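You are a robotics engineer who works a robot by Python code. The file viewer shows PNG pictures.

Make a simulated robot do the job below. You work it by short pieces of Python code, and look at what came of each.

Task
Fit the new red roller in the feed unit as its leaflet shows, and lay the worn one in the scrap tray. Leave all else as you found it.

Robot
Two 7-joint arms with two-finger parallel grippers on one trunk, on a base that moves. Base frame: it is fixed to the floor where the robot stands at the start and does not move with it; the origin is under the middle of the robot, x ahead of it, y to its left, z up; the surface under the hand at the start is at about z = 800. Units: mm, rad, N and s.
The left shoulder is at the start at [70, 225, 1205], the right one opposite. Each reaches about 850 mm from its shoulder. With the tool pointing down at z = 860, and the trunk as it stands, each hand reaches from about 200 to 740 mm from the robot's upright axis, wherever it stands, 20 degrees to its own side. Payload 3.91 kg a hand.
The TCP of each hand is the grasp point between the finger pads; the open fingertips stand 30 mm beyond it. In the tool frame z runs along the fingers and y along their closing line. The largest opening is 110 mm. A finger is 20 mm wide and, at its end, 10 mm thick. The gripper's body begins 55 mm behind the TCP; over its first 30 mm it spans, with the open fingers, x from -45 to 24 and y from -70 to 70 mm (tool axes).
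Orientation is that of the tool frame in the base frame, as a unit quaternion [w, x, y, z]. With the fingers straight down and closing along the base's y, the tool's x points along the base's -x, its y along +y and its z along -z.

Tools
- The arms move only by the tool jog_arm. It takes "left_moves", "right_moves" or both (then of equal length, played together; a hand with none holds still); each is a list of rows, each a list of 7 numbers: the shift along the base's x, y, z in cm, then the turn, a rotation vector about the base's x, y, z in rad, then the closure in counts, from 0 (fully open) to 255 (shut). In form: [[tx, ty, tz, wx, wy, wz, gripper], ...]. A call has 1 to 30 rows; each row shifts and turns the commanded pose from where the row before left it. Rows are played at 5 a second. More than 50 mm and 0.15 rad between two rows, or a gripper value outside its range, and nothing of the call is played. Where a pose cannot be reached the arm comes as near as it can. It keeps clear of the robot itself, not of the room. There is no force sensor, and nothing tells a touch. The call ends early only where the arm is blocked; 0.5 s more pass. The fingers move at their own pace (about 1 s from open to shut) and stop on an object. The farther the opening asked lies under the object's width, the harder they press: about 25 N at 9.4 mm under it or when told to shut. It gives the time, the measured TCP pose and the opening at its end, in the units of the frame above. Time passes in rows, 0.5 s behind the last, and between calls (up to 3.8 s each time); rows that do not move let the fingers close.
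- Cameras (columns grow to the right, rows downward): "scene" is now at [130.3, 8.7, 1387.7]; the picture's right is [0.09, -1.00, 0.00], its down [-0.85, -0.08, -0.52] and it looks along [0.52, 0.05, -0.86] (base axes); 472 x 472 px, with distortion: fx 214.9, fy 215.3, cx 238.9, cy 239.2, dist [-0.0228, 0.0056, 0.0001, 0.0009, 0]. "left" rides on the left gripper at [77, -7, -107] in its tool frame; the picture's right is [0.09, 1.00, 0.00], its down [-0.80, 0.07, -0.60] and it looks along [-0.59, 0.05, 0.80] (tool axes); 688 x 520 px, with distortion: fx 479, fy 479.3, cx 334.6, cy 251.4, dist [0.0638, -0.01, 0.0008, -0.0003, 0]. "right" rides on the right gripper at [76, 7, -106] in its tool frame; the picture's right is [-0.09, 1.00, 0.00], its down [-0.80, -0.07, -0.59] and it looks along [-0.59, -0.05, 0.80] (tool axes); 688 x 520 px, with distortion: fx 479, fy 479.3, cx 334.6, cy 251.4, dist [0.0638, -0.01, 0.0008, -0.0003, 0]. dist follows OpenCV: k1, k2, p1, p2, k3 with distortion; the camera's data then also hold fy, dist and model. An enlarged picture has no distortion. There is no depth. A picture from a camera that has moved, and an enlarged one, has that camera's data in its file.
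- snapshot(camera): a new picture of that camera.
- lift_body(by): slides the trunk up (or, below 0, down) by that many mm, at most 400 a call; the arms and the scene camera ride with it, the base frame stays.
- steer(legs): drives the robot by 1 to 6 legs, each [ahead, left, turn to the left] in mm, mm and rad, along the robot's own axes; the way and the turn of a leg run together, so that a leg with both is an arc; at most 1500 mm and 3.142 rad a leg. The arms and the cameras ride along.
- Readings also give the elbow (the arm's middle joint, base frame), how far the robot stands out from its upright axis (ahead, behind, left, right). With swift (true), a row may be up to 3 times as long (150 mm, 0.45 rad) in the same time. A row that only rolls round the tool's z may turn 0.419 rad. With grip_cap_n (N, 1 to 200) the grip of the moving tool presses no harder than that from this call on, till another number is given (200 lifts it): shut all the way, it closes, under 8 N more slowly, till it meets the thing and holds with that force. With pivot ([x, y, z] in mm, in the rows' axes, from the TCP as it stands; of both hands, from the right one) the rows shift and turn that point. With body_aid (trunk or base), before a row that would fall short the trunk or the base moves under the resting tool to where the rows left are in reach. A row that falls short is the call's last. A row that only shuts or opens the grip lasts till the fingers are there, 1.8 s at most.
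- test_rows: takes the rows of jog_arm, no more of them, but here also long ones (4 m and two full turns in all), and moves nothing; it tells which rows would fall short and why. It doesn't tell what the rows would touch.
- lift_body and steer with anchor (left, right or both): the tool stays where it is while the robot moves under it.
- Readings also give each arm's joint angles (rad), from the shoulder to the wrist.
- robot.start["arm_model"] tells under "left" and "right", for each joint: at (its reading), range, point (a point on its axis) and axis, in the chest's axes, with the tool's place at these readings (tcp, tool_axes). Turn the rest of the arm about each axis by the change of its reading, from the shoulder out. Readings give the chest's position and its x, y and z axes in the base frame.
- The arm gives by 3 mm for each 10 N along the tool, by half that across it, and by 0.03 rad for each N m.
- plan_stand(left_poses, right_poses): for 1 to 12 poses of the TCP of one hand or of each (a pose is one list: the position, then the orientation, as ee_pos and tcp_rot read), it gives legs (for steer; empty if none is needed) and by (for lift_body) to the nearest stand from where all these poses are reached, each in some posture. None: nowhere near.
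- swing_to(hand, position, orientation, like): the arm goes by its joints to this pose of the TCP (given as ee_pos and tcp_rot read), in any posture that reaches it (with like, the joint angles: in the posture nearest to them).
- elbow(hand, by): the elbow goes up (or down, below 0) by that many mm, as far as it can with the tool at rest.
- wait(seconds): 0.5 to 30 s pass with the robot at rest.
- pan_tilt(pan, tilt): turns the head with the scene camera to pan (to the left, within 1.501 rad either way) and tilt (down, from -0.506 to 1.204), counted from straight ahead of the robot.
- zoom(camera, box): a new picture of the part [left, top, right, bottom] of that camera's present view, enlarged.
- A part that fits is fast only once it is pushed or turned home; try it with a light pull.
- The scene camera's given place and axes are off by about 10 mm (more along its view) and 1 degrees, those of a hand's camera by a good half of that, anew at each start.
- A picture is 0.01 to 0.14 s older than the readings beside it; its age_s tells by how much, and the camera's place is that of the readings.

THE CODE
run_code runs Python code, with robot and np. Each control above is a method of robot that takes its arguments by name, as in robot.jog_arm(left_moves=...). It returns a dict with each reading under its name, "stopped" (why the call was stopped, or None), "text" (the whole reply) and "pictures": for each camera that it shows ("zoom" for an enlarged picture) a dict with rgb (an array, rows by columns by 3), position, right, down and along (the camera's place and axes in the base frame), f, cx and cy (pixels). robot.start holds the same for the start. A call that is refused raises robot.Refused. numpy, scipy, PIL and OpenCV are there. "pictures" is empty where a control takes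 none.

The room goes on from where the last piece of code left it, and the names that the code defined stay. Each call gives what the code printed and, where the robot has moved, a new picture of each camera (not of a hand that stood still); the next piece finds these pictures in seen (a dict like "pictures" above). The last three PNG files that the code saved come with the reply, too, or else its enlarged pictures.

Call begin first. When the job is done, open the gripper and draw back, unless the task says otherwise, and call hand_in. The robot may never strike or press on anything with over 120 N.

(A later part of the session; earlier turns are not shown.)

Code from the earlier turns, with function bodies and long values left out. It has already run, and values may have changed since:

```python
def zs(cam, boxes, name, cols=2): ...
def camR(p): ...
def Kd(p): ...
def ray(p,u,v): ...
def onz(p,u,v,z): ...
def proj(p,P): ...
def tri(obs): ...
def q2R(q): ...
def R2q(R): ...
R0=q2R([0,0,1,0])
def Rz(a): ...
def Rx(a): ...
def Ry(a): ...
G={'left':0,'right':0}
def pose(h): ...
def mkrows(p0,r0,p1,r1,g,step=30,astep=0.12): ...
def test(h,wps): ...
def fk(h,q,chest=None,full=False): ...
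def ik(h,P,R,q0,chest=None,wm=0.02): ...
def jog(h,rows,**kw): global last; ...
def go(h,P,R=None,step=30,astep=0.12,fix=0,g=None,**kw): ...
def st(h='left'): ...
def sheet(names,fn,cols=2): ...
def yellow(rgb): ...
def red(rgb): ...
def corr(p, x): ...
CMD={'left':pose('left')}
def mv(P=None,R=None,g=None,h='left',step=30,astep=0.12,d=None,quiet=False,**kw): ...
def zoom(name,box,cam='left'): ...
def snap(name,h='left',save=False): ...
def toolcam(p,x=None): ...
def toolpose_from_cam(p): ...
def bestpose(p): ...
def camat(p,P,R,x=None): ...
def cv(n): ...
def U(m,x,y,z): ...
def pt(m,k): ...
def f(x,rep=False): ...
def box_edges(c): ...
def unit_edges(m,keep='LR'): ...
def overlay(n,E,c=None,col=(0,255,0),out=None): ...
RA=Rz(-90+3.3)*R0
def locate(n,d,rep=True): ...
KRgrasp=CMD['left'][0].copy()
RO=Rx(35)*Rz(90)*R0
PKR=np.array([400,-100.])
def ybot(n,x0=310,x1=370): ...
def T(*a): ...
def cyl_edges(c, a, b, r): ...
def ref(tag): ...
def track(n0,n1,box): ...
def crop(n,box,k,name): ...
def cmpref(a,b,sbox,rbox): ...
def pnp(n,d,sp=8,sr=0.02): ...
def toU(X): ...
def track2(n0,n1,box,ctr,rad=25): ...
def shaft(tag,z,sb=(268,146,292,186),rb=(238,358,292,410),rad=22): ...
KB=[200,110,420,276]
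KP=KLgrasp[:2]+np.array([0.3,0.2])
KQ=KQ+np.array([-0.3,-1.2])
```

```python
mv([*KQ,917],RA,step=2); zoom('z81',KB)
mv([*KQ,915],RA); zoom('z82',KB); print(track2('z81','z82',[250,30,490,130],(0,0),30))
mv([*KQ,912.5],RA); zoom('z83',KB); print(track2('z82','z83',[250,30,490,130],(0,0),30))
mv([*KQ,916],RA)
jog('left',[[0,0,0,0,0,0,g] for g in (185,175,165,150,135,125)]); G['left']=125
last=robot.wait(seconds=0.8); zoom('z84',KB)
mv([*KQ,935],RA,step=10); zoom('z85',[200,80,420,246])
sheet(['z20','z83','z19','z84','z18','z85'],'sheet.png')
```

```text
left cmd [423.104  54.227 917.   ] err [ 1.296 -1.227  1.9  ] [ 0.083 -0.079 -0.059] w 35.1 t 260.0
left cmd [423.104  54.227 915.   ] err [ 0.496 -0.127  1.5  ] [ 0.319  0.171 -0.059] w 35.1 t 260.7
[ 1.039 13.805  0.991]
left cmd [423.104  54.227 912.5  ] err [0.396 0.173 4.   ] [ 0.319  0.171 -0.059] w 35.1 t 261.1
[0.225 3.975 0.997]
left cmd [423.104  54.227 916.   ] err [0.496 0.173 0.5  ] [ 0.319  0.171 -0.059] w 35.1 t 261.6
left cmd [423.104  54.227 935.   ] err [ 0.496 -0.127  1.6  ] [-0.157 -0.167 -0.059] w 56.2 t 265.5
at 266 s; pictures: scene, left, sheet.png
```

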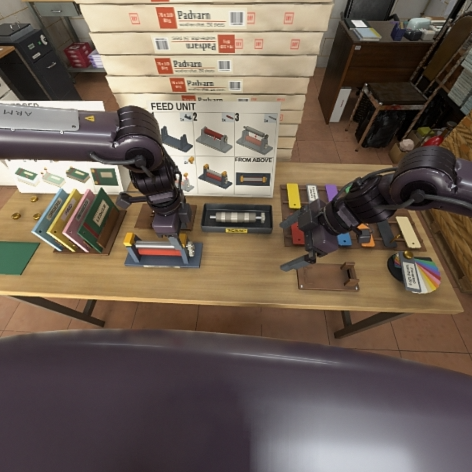

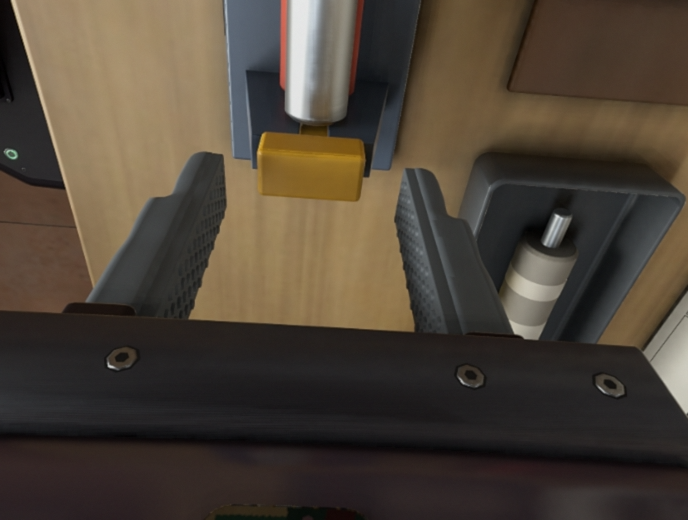

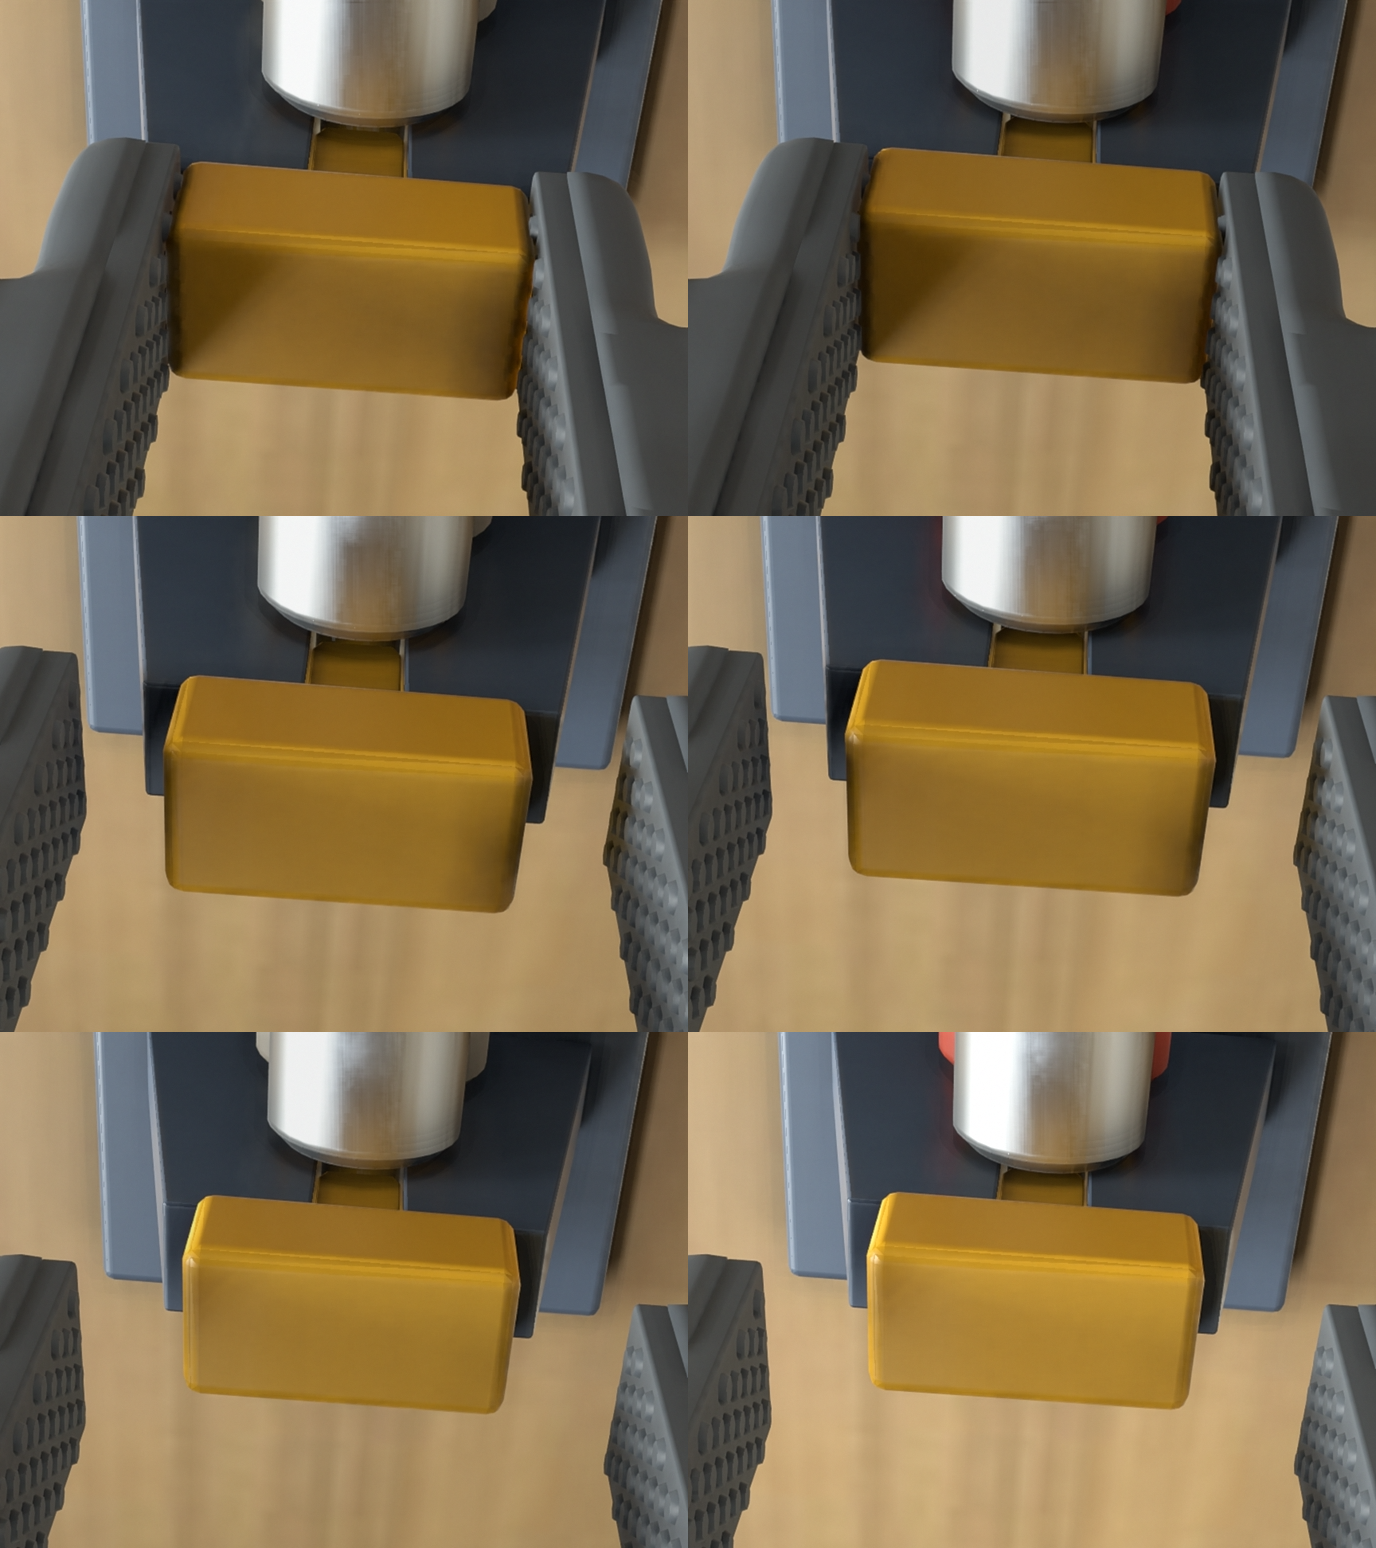

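```python
mv([*KQ,990],RA,g=0)
mv([400,55,990],Rz(-30)*R0)
mv([374,55,965],Rz(3.6)*R0); snap('v86'); zoom('z86',[200,130,440,312])
mv([365,200,965],Rz(3.6)*R0); snap('v87'); zoom('z87',[210,130,450,312])
zoom('rfin',[273,195,403,330],'right')
sheet(['z17','z86','z16','z87','rfin','v87'],'sheet.png')
```

```text
left cmd [423.104  54.227 990.   ] err [ 2.296 -4.227  1.   ] [ 0.241  0.088 -0.059] w 110.2 t 266.6
left cmd [400.  55. 990.] err [ 1.4 -1.2 -0.6] [ 0.221 -0.059 -0.269] w 110.2 t 268.9
left cmd [374.  55. 965.] err [ 0.3 -1.4  0.7] [-0.125  0.34  -0.278] w 110.2 t 270.4
left cmd [365. 200. 965.] err [ 2.3 -2.2  0.7] [-0.233  0.107 -0.507] w 110.2 t 272.0
at 272 s; pictures: scene, left, sheet.png
```

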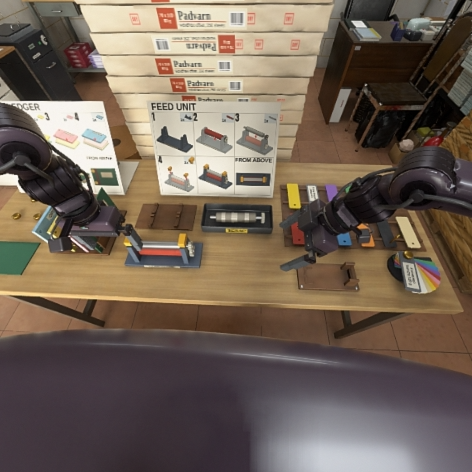

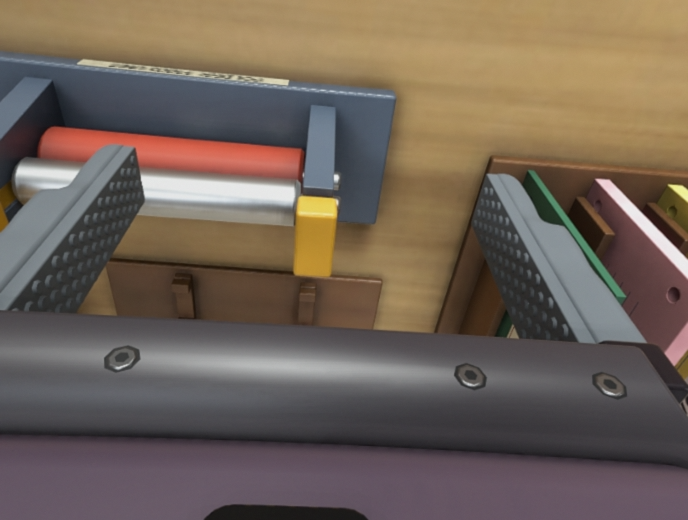

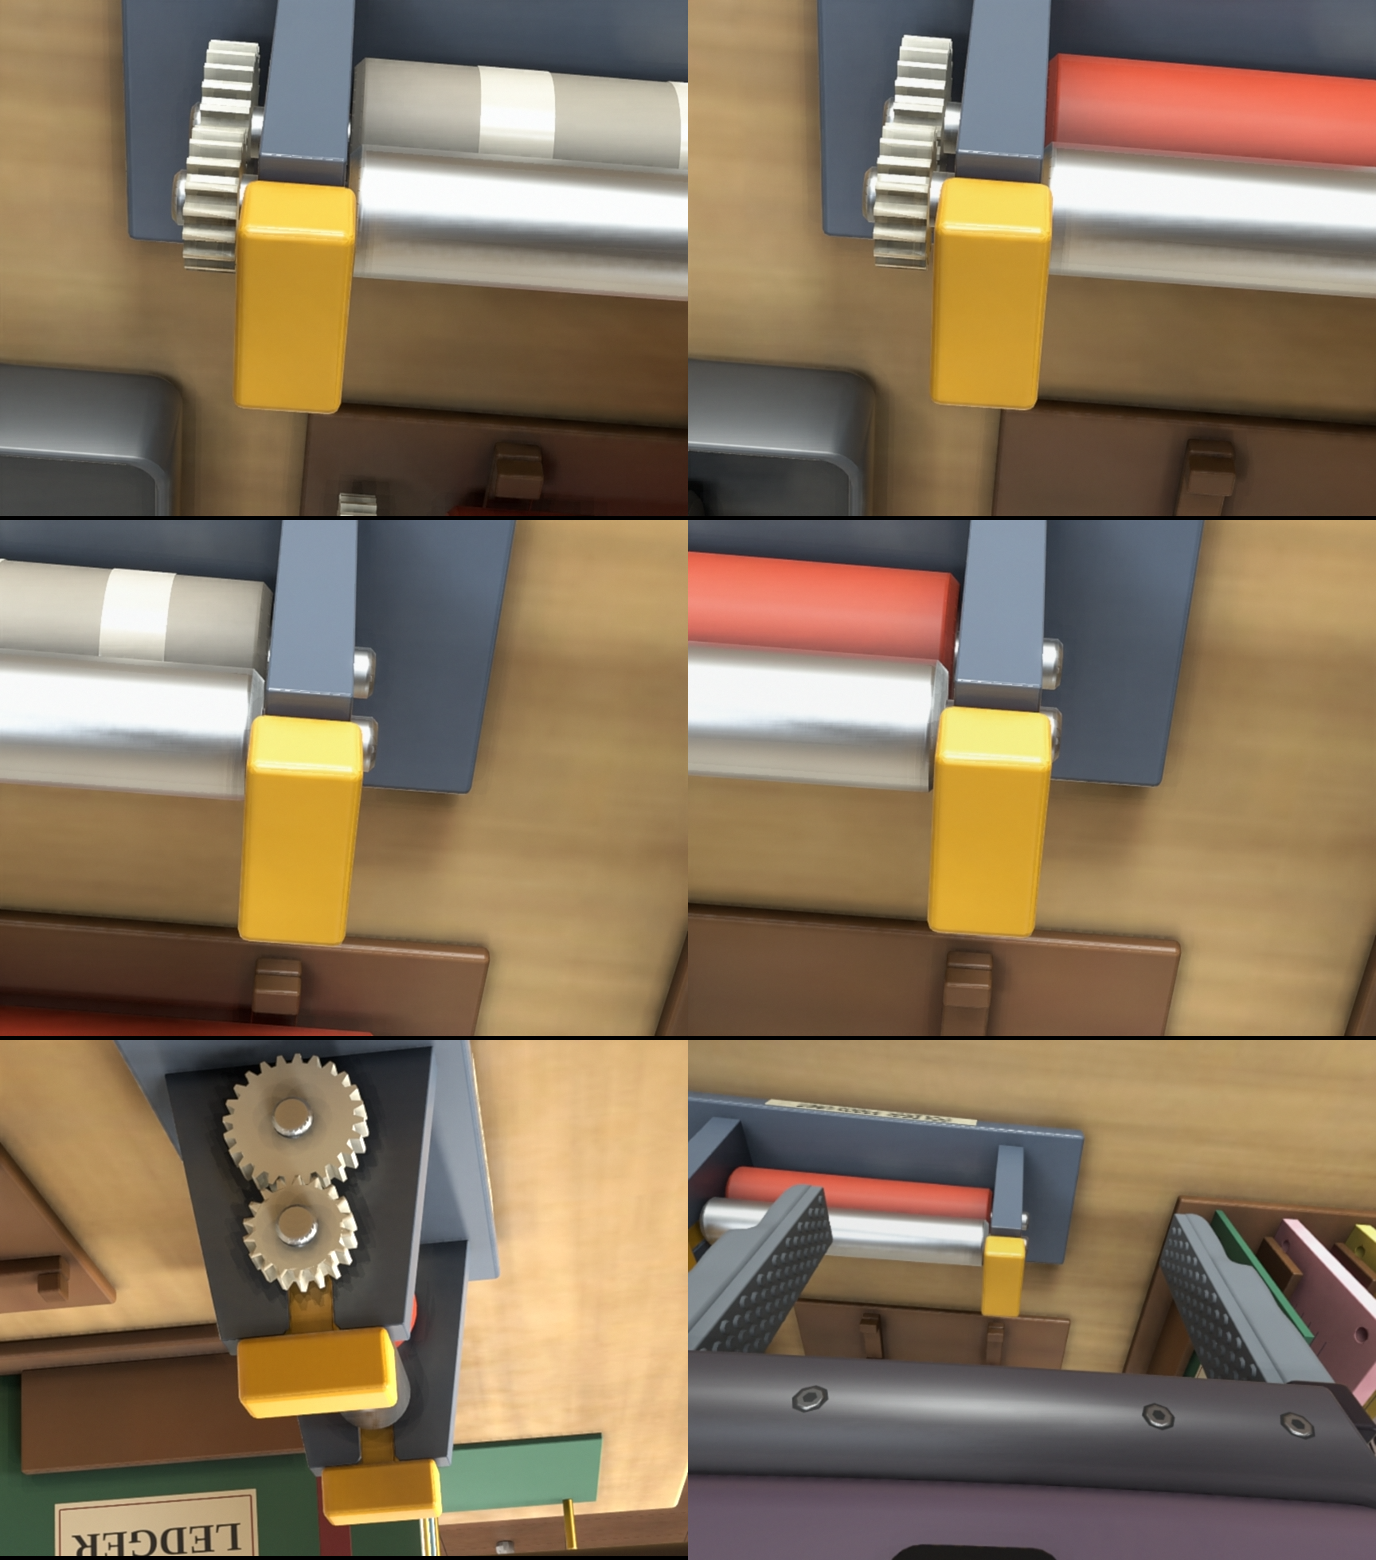

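```python
mv([365,200,1060],Rz(3.6)*R0)
mv([380,260,1090],Rz(-60)*R0)
mv([400,-330,1090],RO,h='right')
last=robot.wait(seconds=2)
zoom('fin1',[115,180,285,300],'scene'); zoom('fin2',[0,150,150,300],'scene'); zoom('fin3',[270,170,450,320],'scene'); zoom('fin4',[118,215,210,285],'scene')
sheet(['fin1','fin4','fin2','fin3'],'sheet.png')
print(last['text'])
```

```text
!! None ['left hand out of reach, approached as far as the arm can: row 4 (row 4: joint 3, 5 at its end (1 is at the shoulder); short by 23.0 mm and 0.0 rad)']
left cmd [ 365.  200. 1060.] err [  2.3  -1.  -22.4] [-0.122  0.226  0.069] w 110.2 t 273.1
Traceback (most recent call last):
  File "code74", line 1, in <module>
    mv([365,200,1060],Rz(3.6)*R0)
    ~~^^^^^^^^^^^^^^^^^^^^^^^^^^^
  File "code13", line 12, in mv
    if not ok: raise RuntimeError('move fell short or stopped: '+last['text'])
               ^^^^^^^^^^^^^^^^^^^^^^^^^^^^^^^^^^^^^^^^^^^^^^^^^^^^^^^^^^^^^^^
RuntimeError: move fell short or stopped: t: 273.1
left_ee_pos: [367.3, 199.0, 1037.6]
left_tcp_rot: [-0.002, -0.032, 0.999, -0.001]
left_grip_width: 110.2
left_joint angles: [2.695, 1.227, -2.555, 2.204, -1.473, 0.318, 2.456]
left_elbow: [134.0, 372.7, 1321.6]
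left hand out of reach, approached as far as the arm can: row 4 (row 4: joint 3, 5 at its end (1 is at the shoulder); short by 23.0 mm and 0.0 rad)
right_ee_pos: [403.4, -231.5, 960.0]
right_tcp_rot: [-0.213, 0.674, -0.674, -0.214]
right_grip_width: 109.7
right_joint angles: [1.623, 1.075, -1.798, 2.136, -0.867, 0.223, 1.091]
right_elbow: [229.1, -610.9, 1231.3]
left joints allow a turn about the tool's z of: [5.411, -0.524]
trunk travel left (down, up): [-721.0, 219.0]
robot x, y, heading: [1.2, -132.8, -0.002]
stands out: [472.0, 265.0, 582.0, 549.0]
chest position: [3.4, -131.0, 1226.0]
chest axes: [[1.0, 0.0, -0.0033], [0.0, 1.0, -0.0004], [0.0033, 0.0004, 1.0]]
head pan, tilt: [0.089, 1.023]
at 273 s; pictures: scene, left
```

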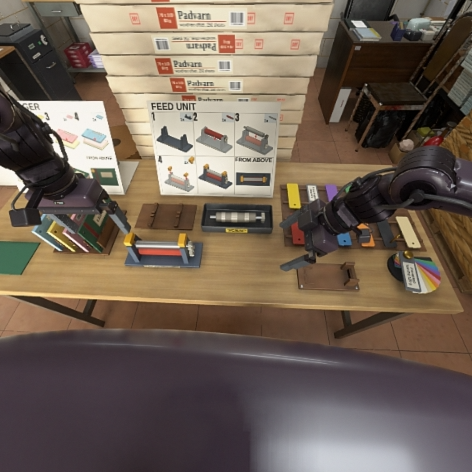

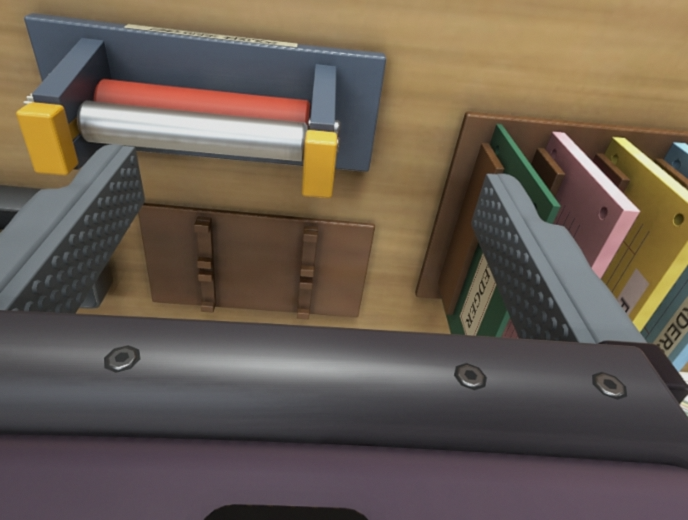

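```python
CMD['left']=pose('left')
mv([400,-310,1060],RO,h='right')
last=robot.lift_body(by=130)
last=robot.wait(seconds=2)
zoom('fin1',[130,195,285,305],'scene'); zoom('fin2',[0,170,150,300],'scene'); zoom('fin3',[270,185,440,320],'scene'); zoom('fin4',[132,230,215,290],'scene')
sheet(['fin1','fin4','fin2','fin3'],'sheet.png')
print(last['text'])
```

```text
right cmd [ 400. -310. 1060.] err [-0.5  1.  -0.6] [0.153 0.077 0.024] w 109.7 t 274.7
t: 278.8
left_ee_pos: [368.2, 199.2, 1167.3]
left_tcp_rot: [-0.002, -0.032, 0.999, -0.001]
left_grip_width: 110.2
left_joint angles: [2.698, 1.223, -2.555, 2.203, -1.473, 0.321, 2.456]
left_elbow: [131.2, 371.0, 1447.9]
right_ee_pos: [398.9, -309.6, 1189.0]
right_tcp_rot: [-0.213, 0.674, -0.674, -0.214]
right_grip_width: 109.7
right_joint angles: [1.861, 1.311, -1.681, 2.166, -1.148, 0.527, 1.023]
right_elbow: [164.8, -640.5, 1379.6]
trunk travel left (down, up): [-851.0, 89.0]
robot x, y, heading: [1.2, -132.7, -0.002]
stands out: [469.0, 265.0, 581.0, 579.0]
chest position: [3.8, -131.5, 1354.4]
chest axes: [[1.0, 0.0, -0.003], [0.0, 1.0, -0.0001], [0.003, 0.0001, 1.0]]
head pan, tilt: [0.089, 1.023]
at 279 s; pictures: scene, right, left, sheet.png
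```

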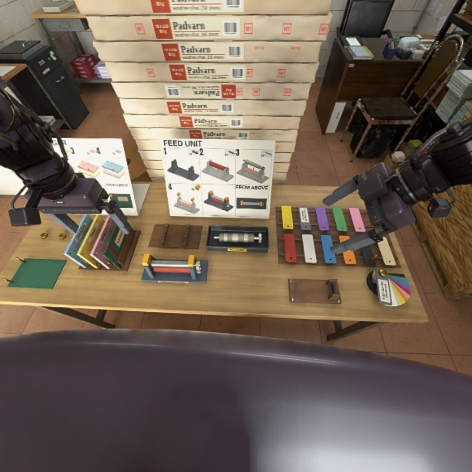

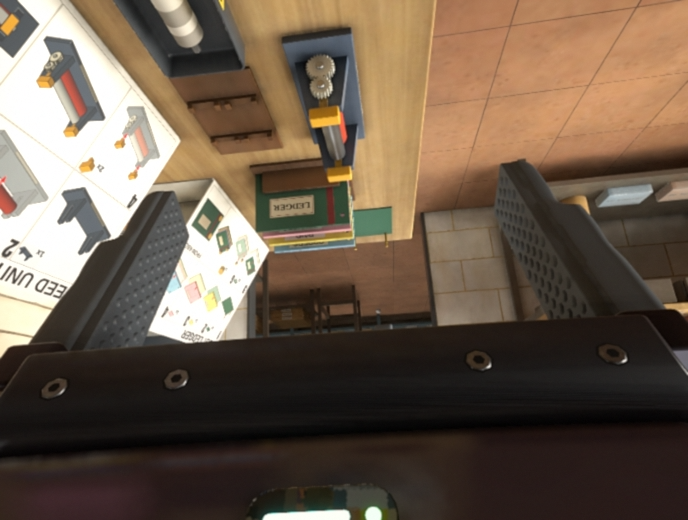

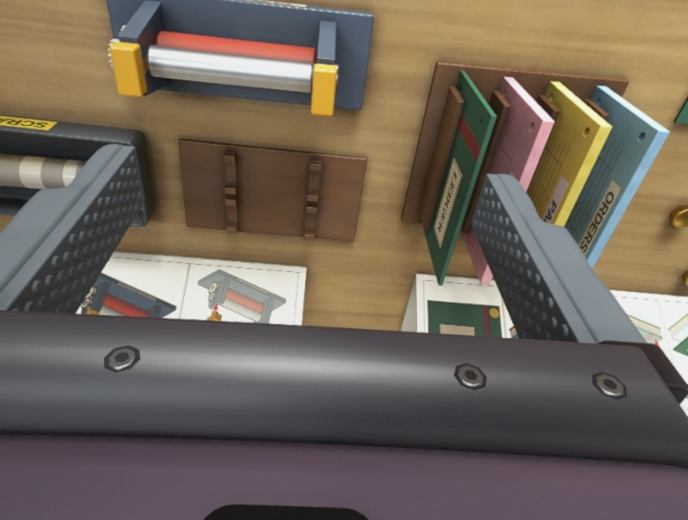

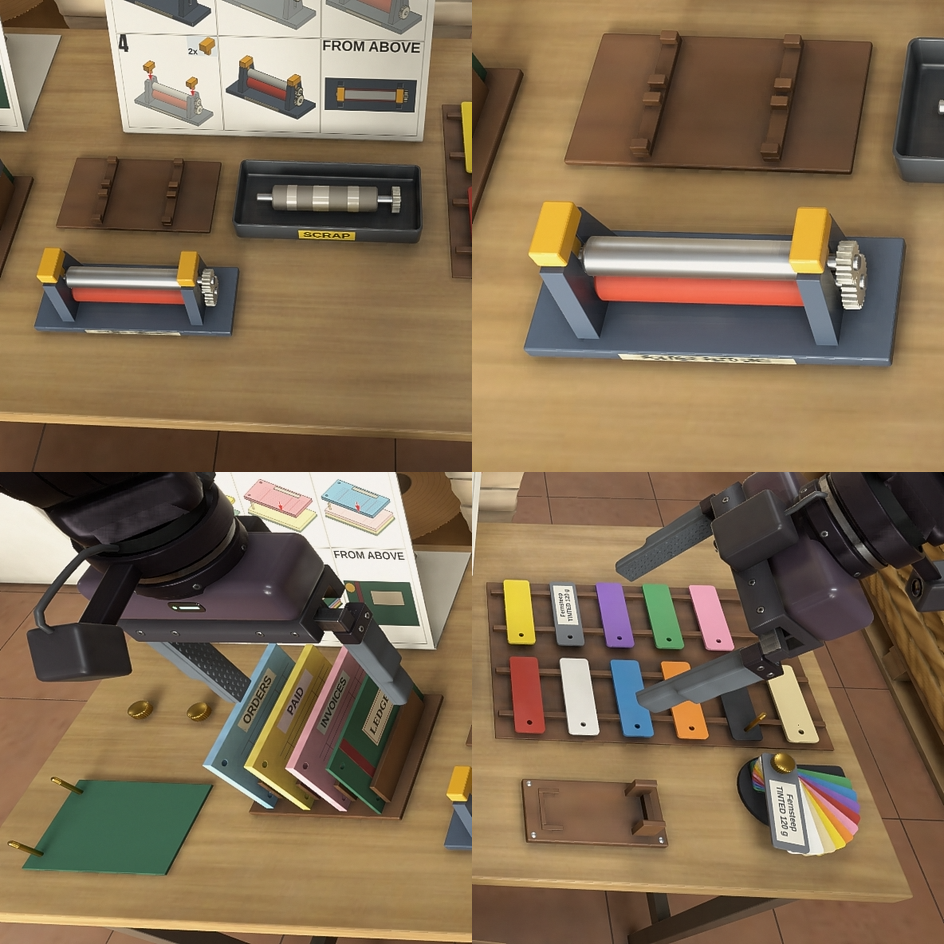

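Request:
hand_in()

```text
Handed in.
```

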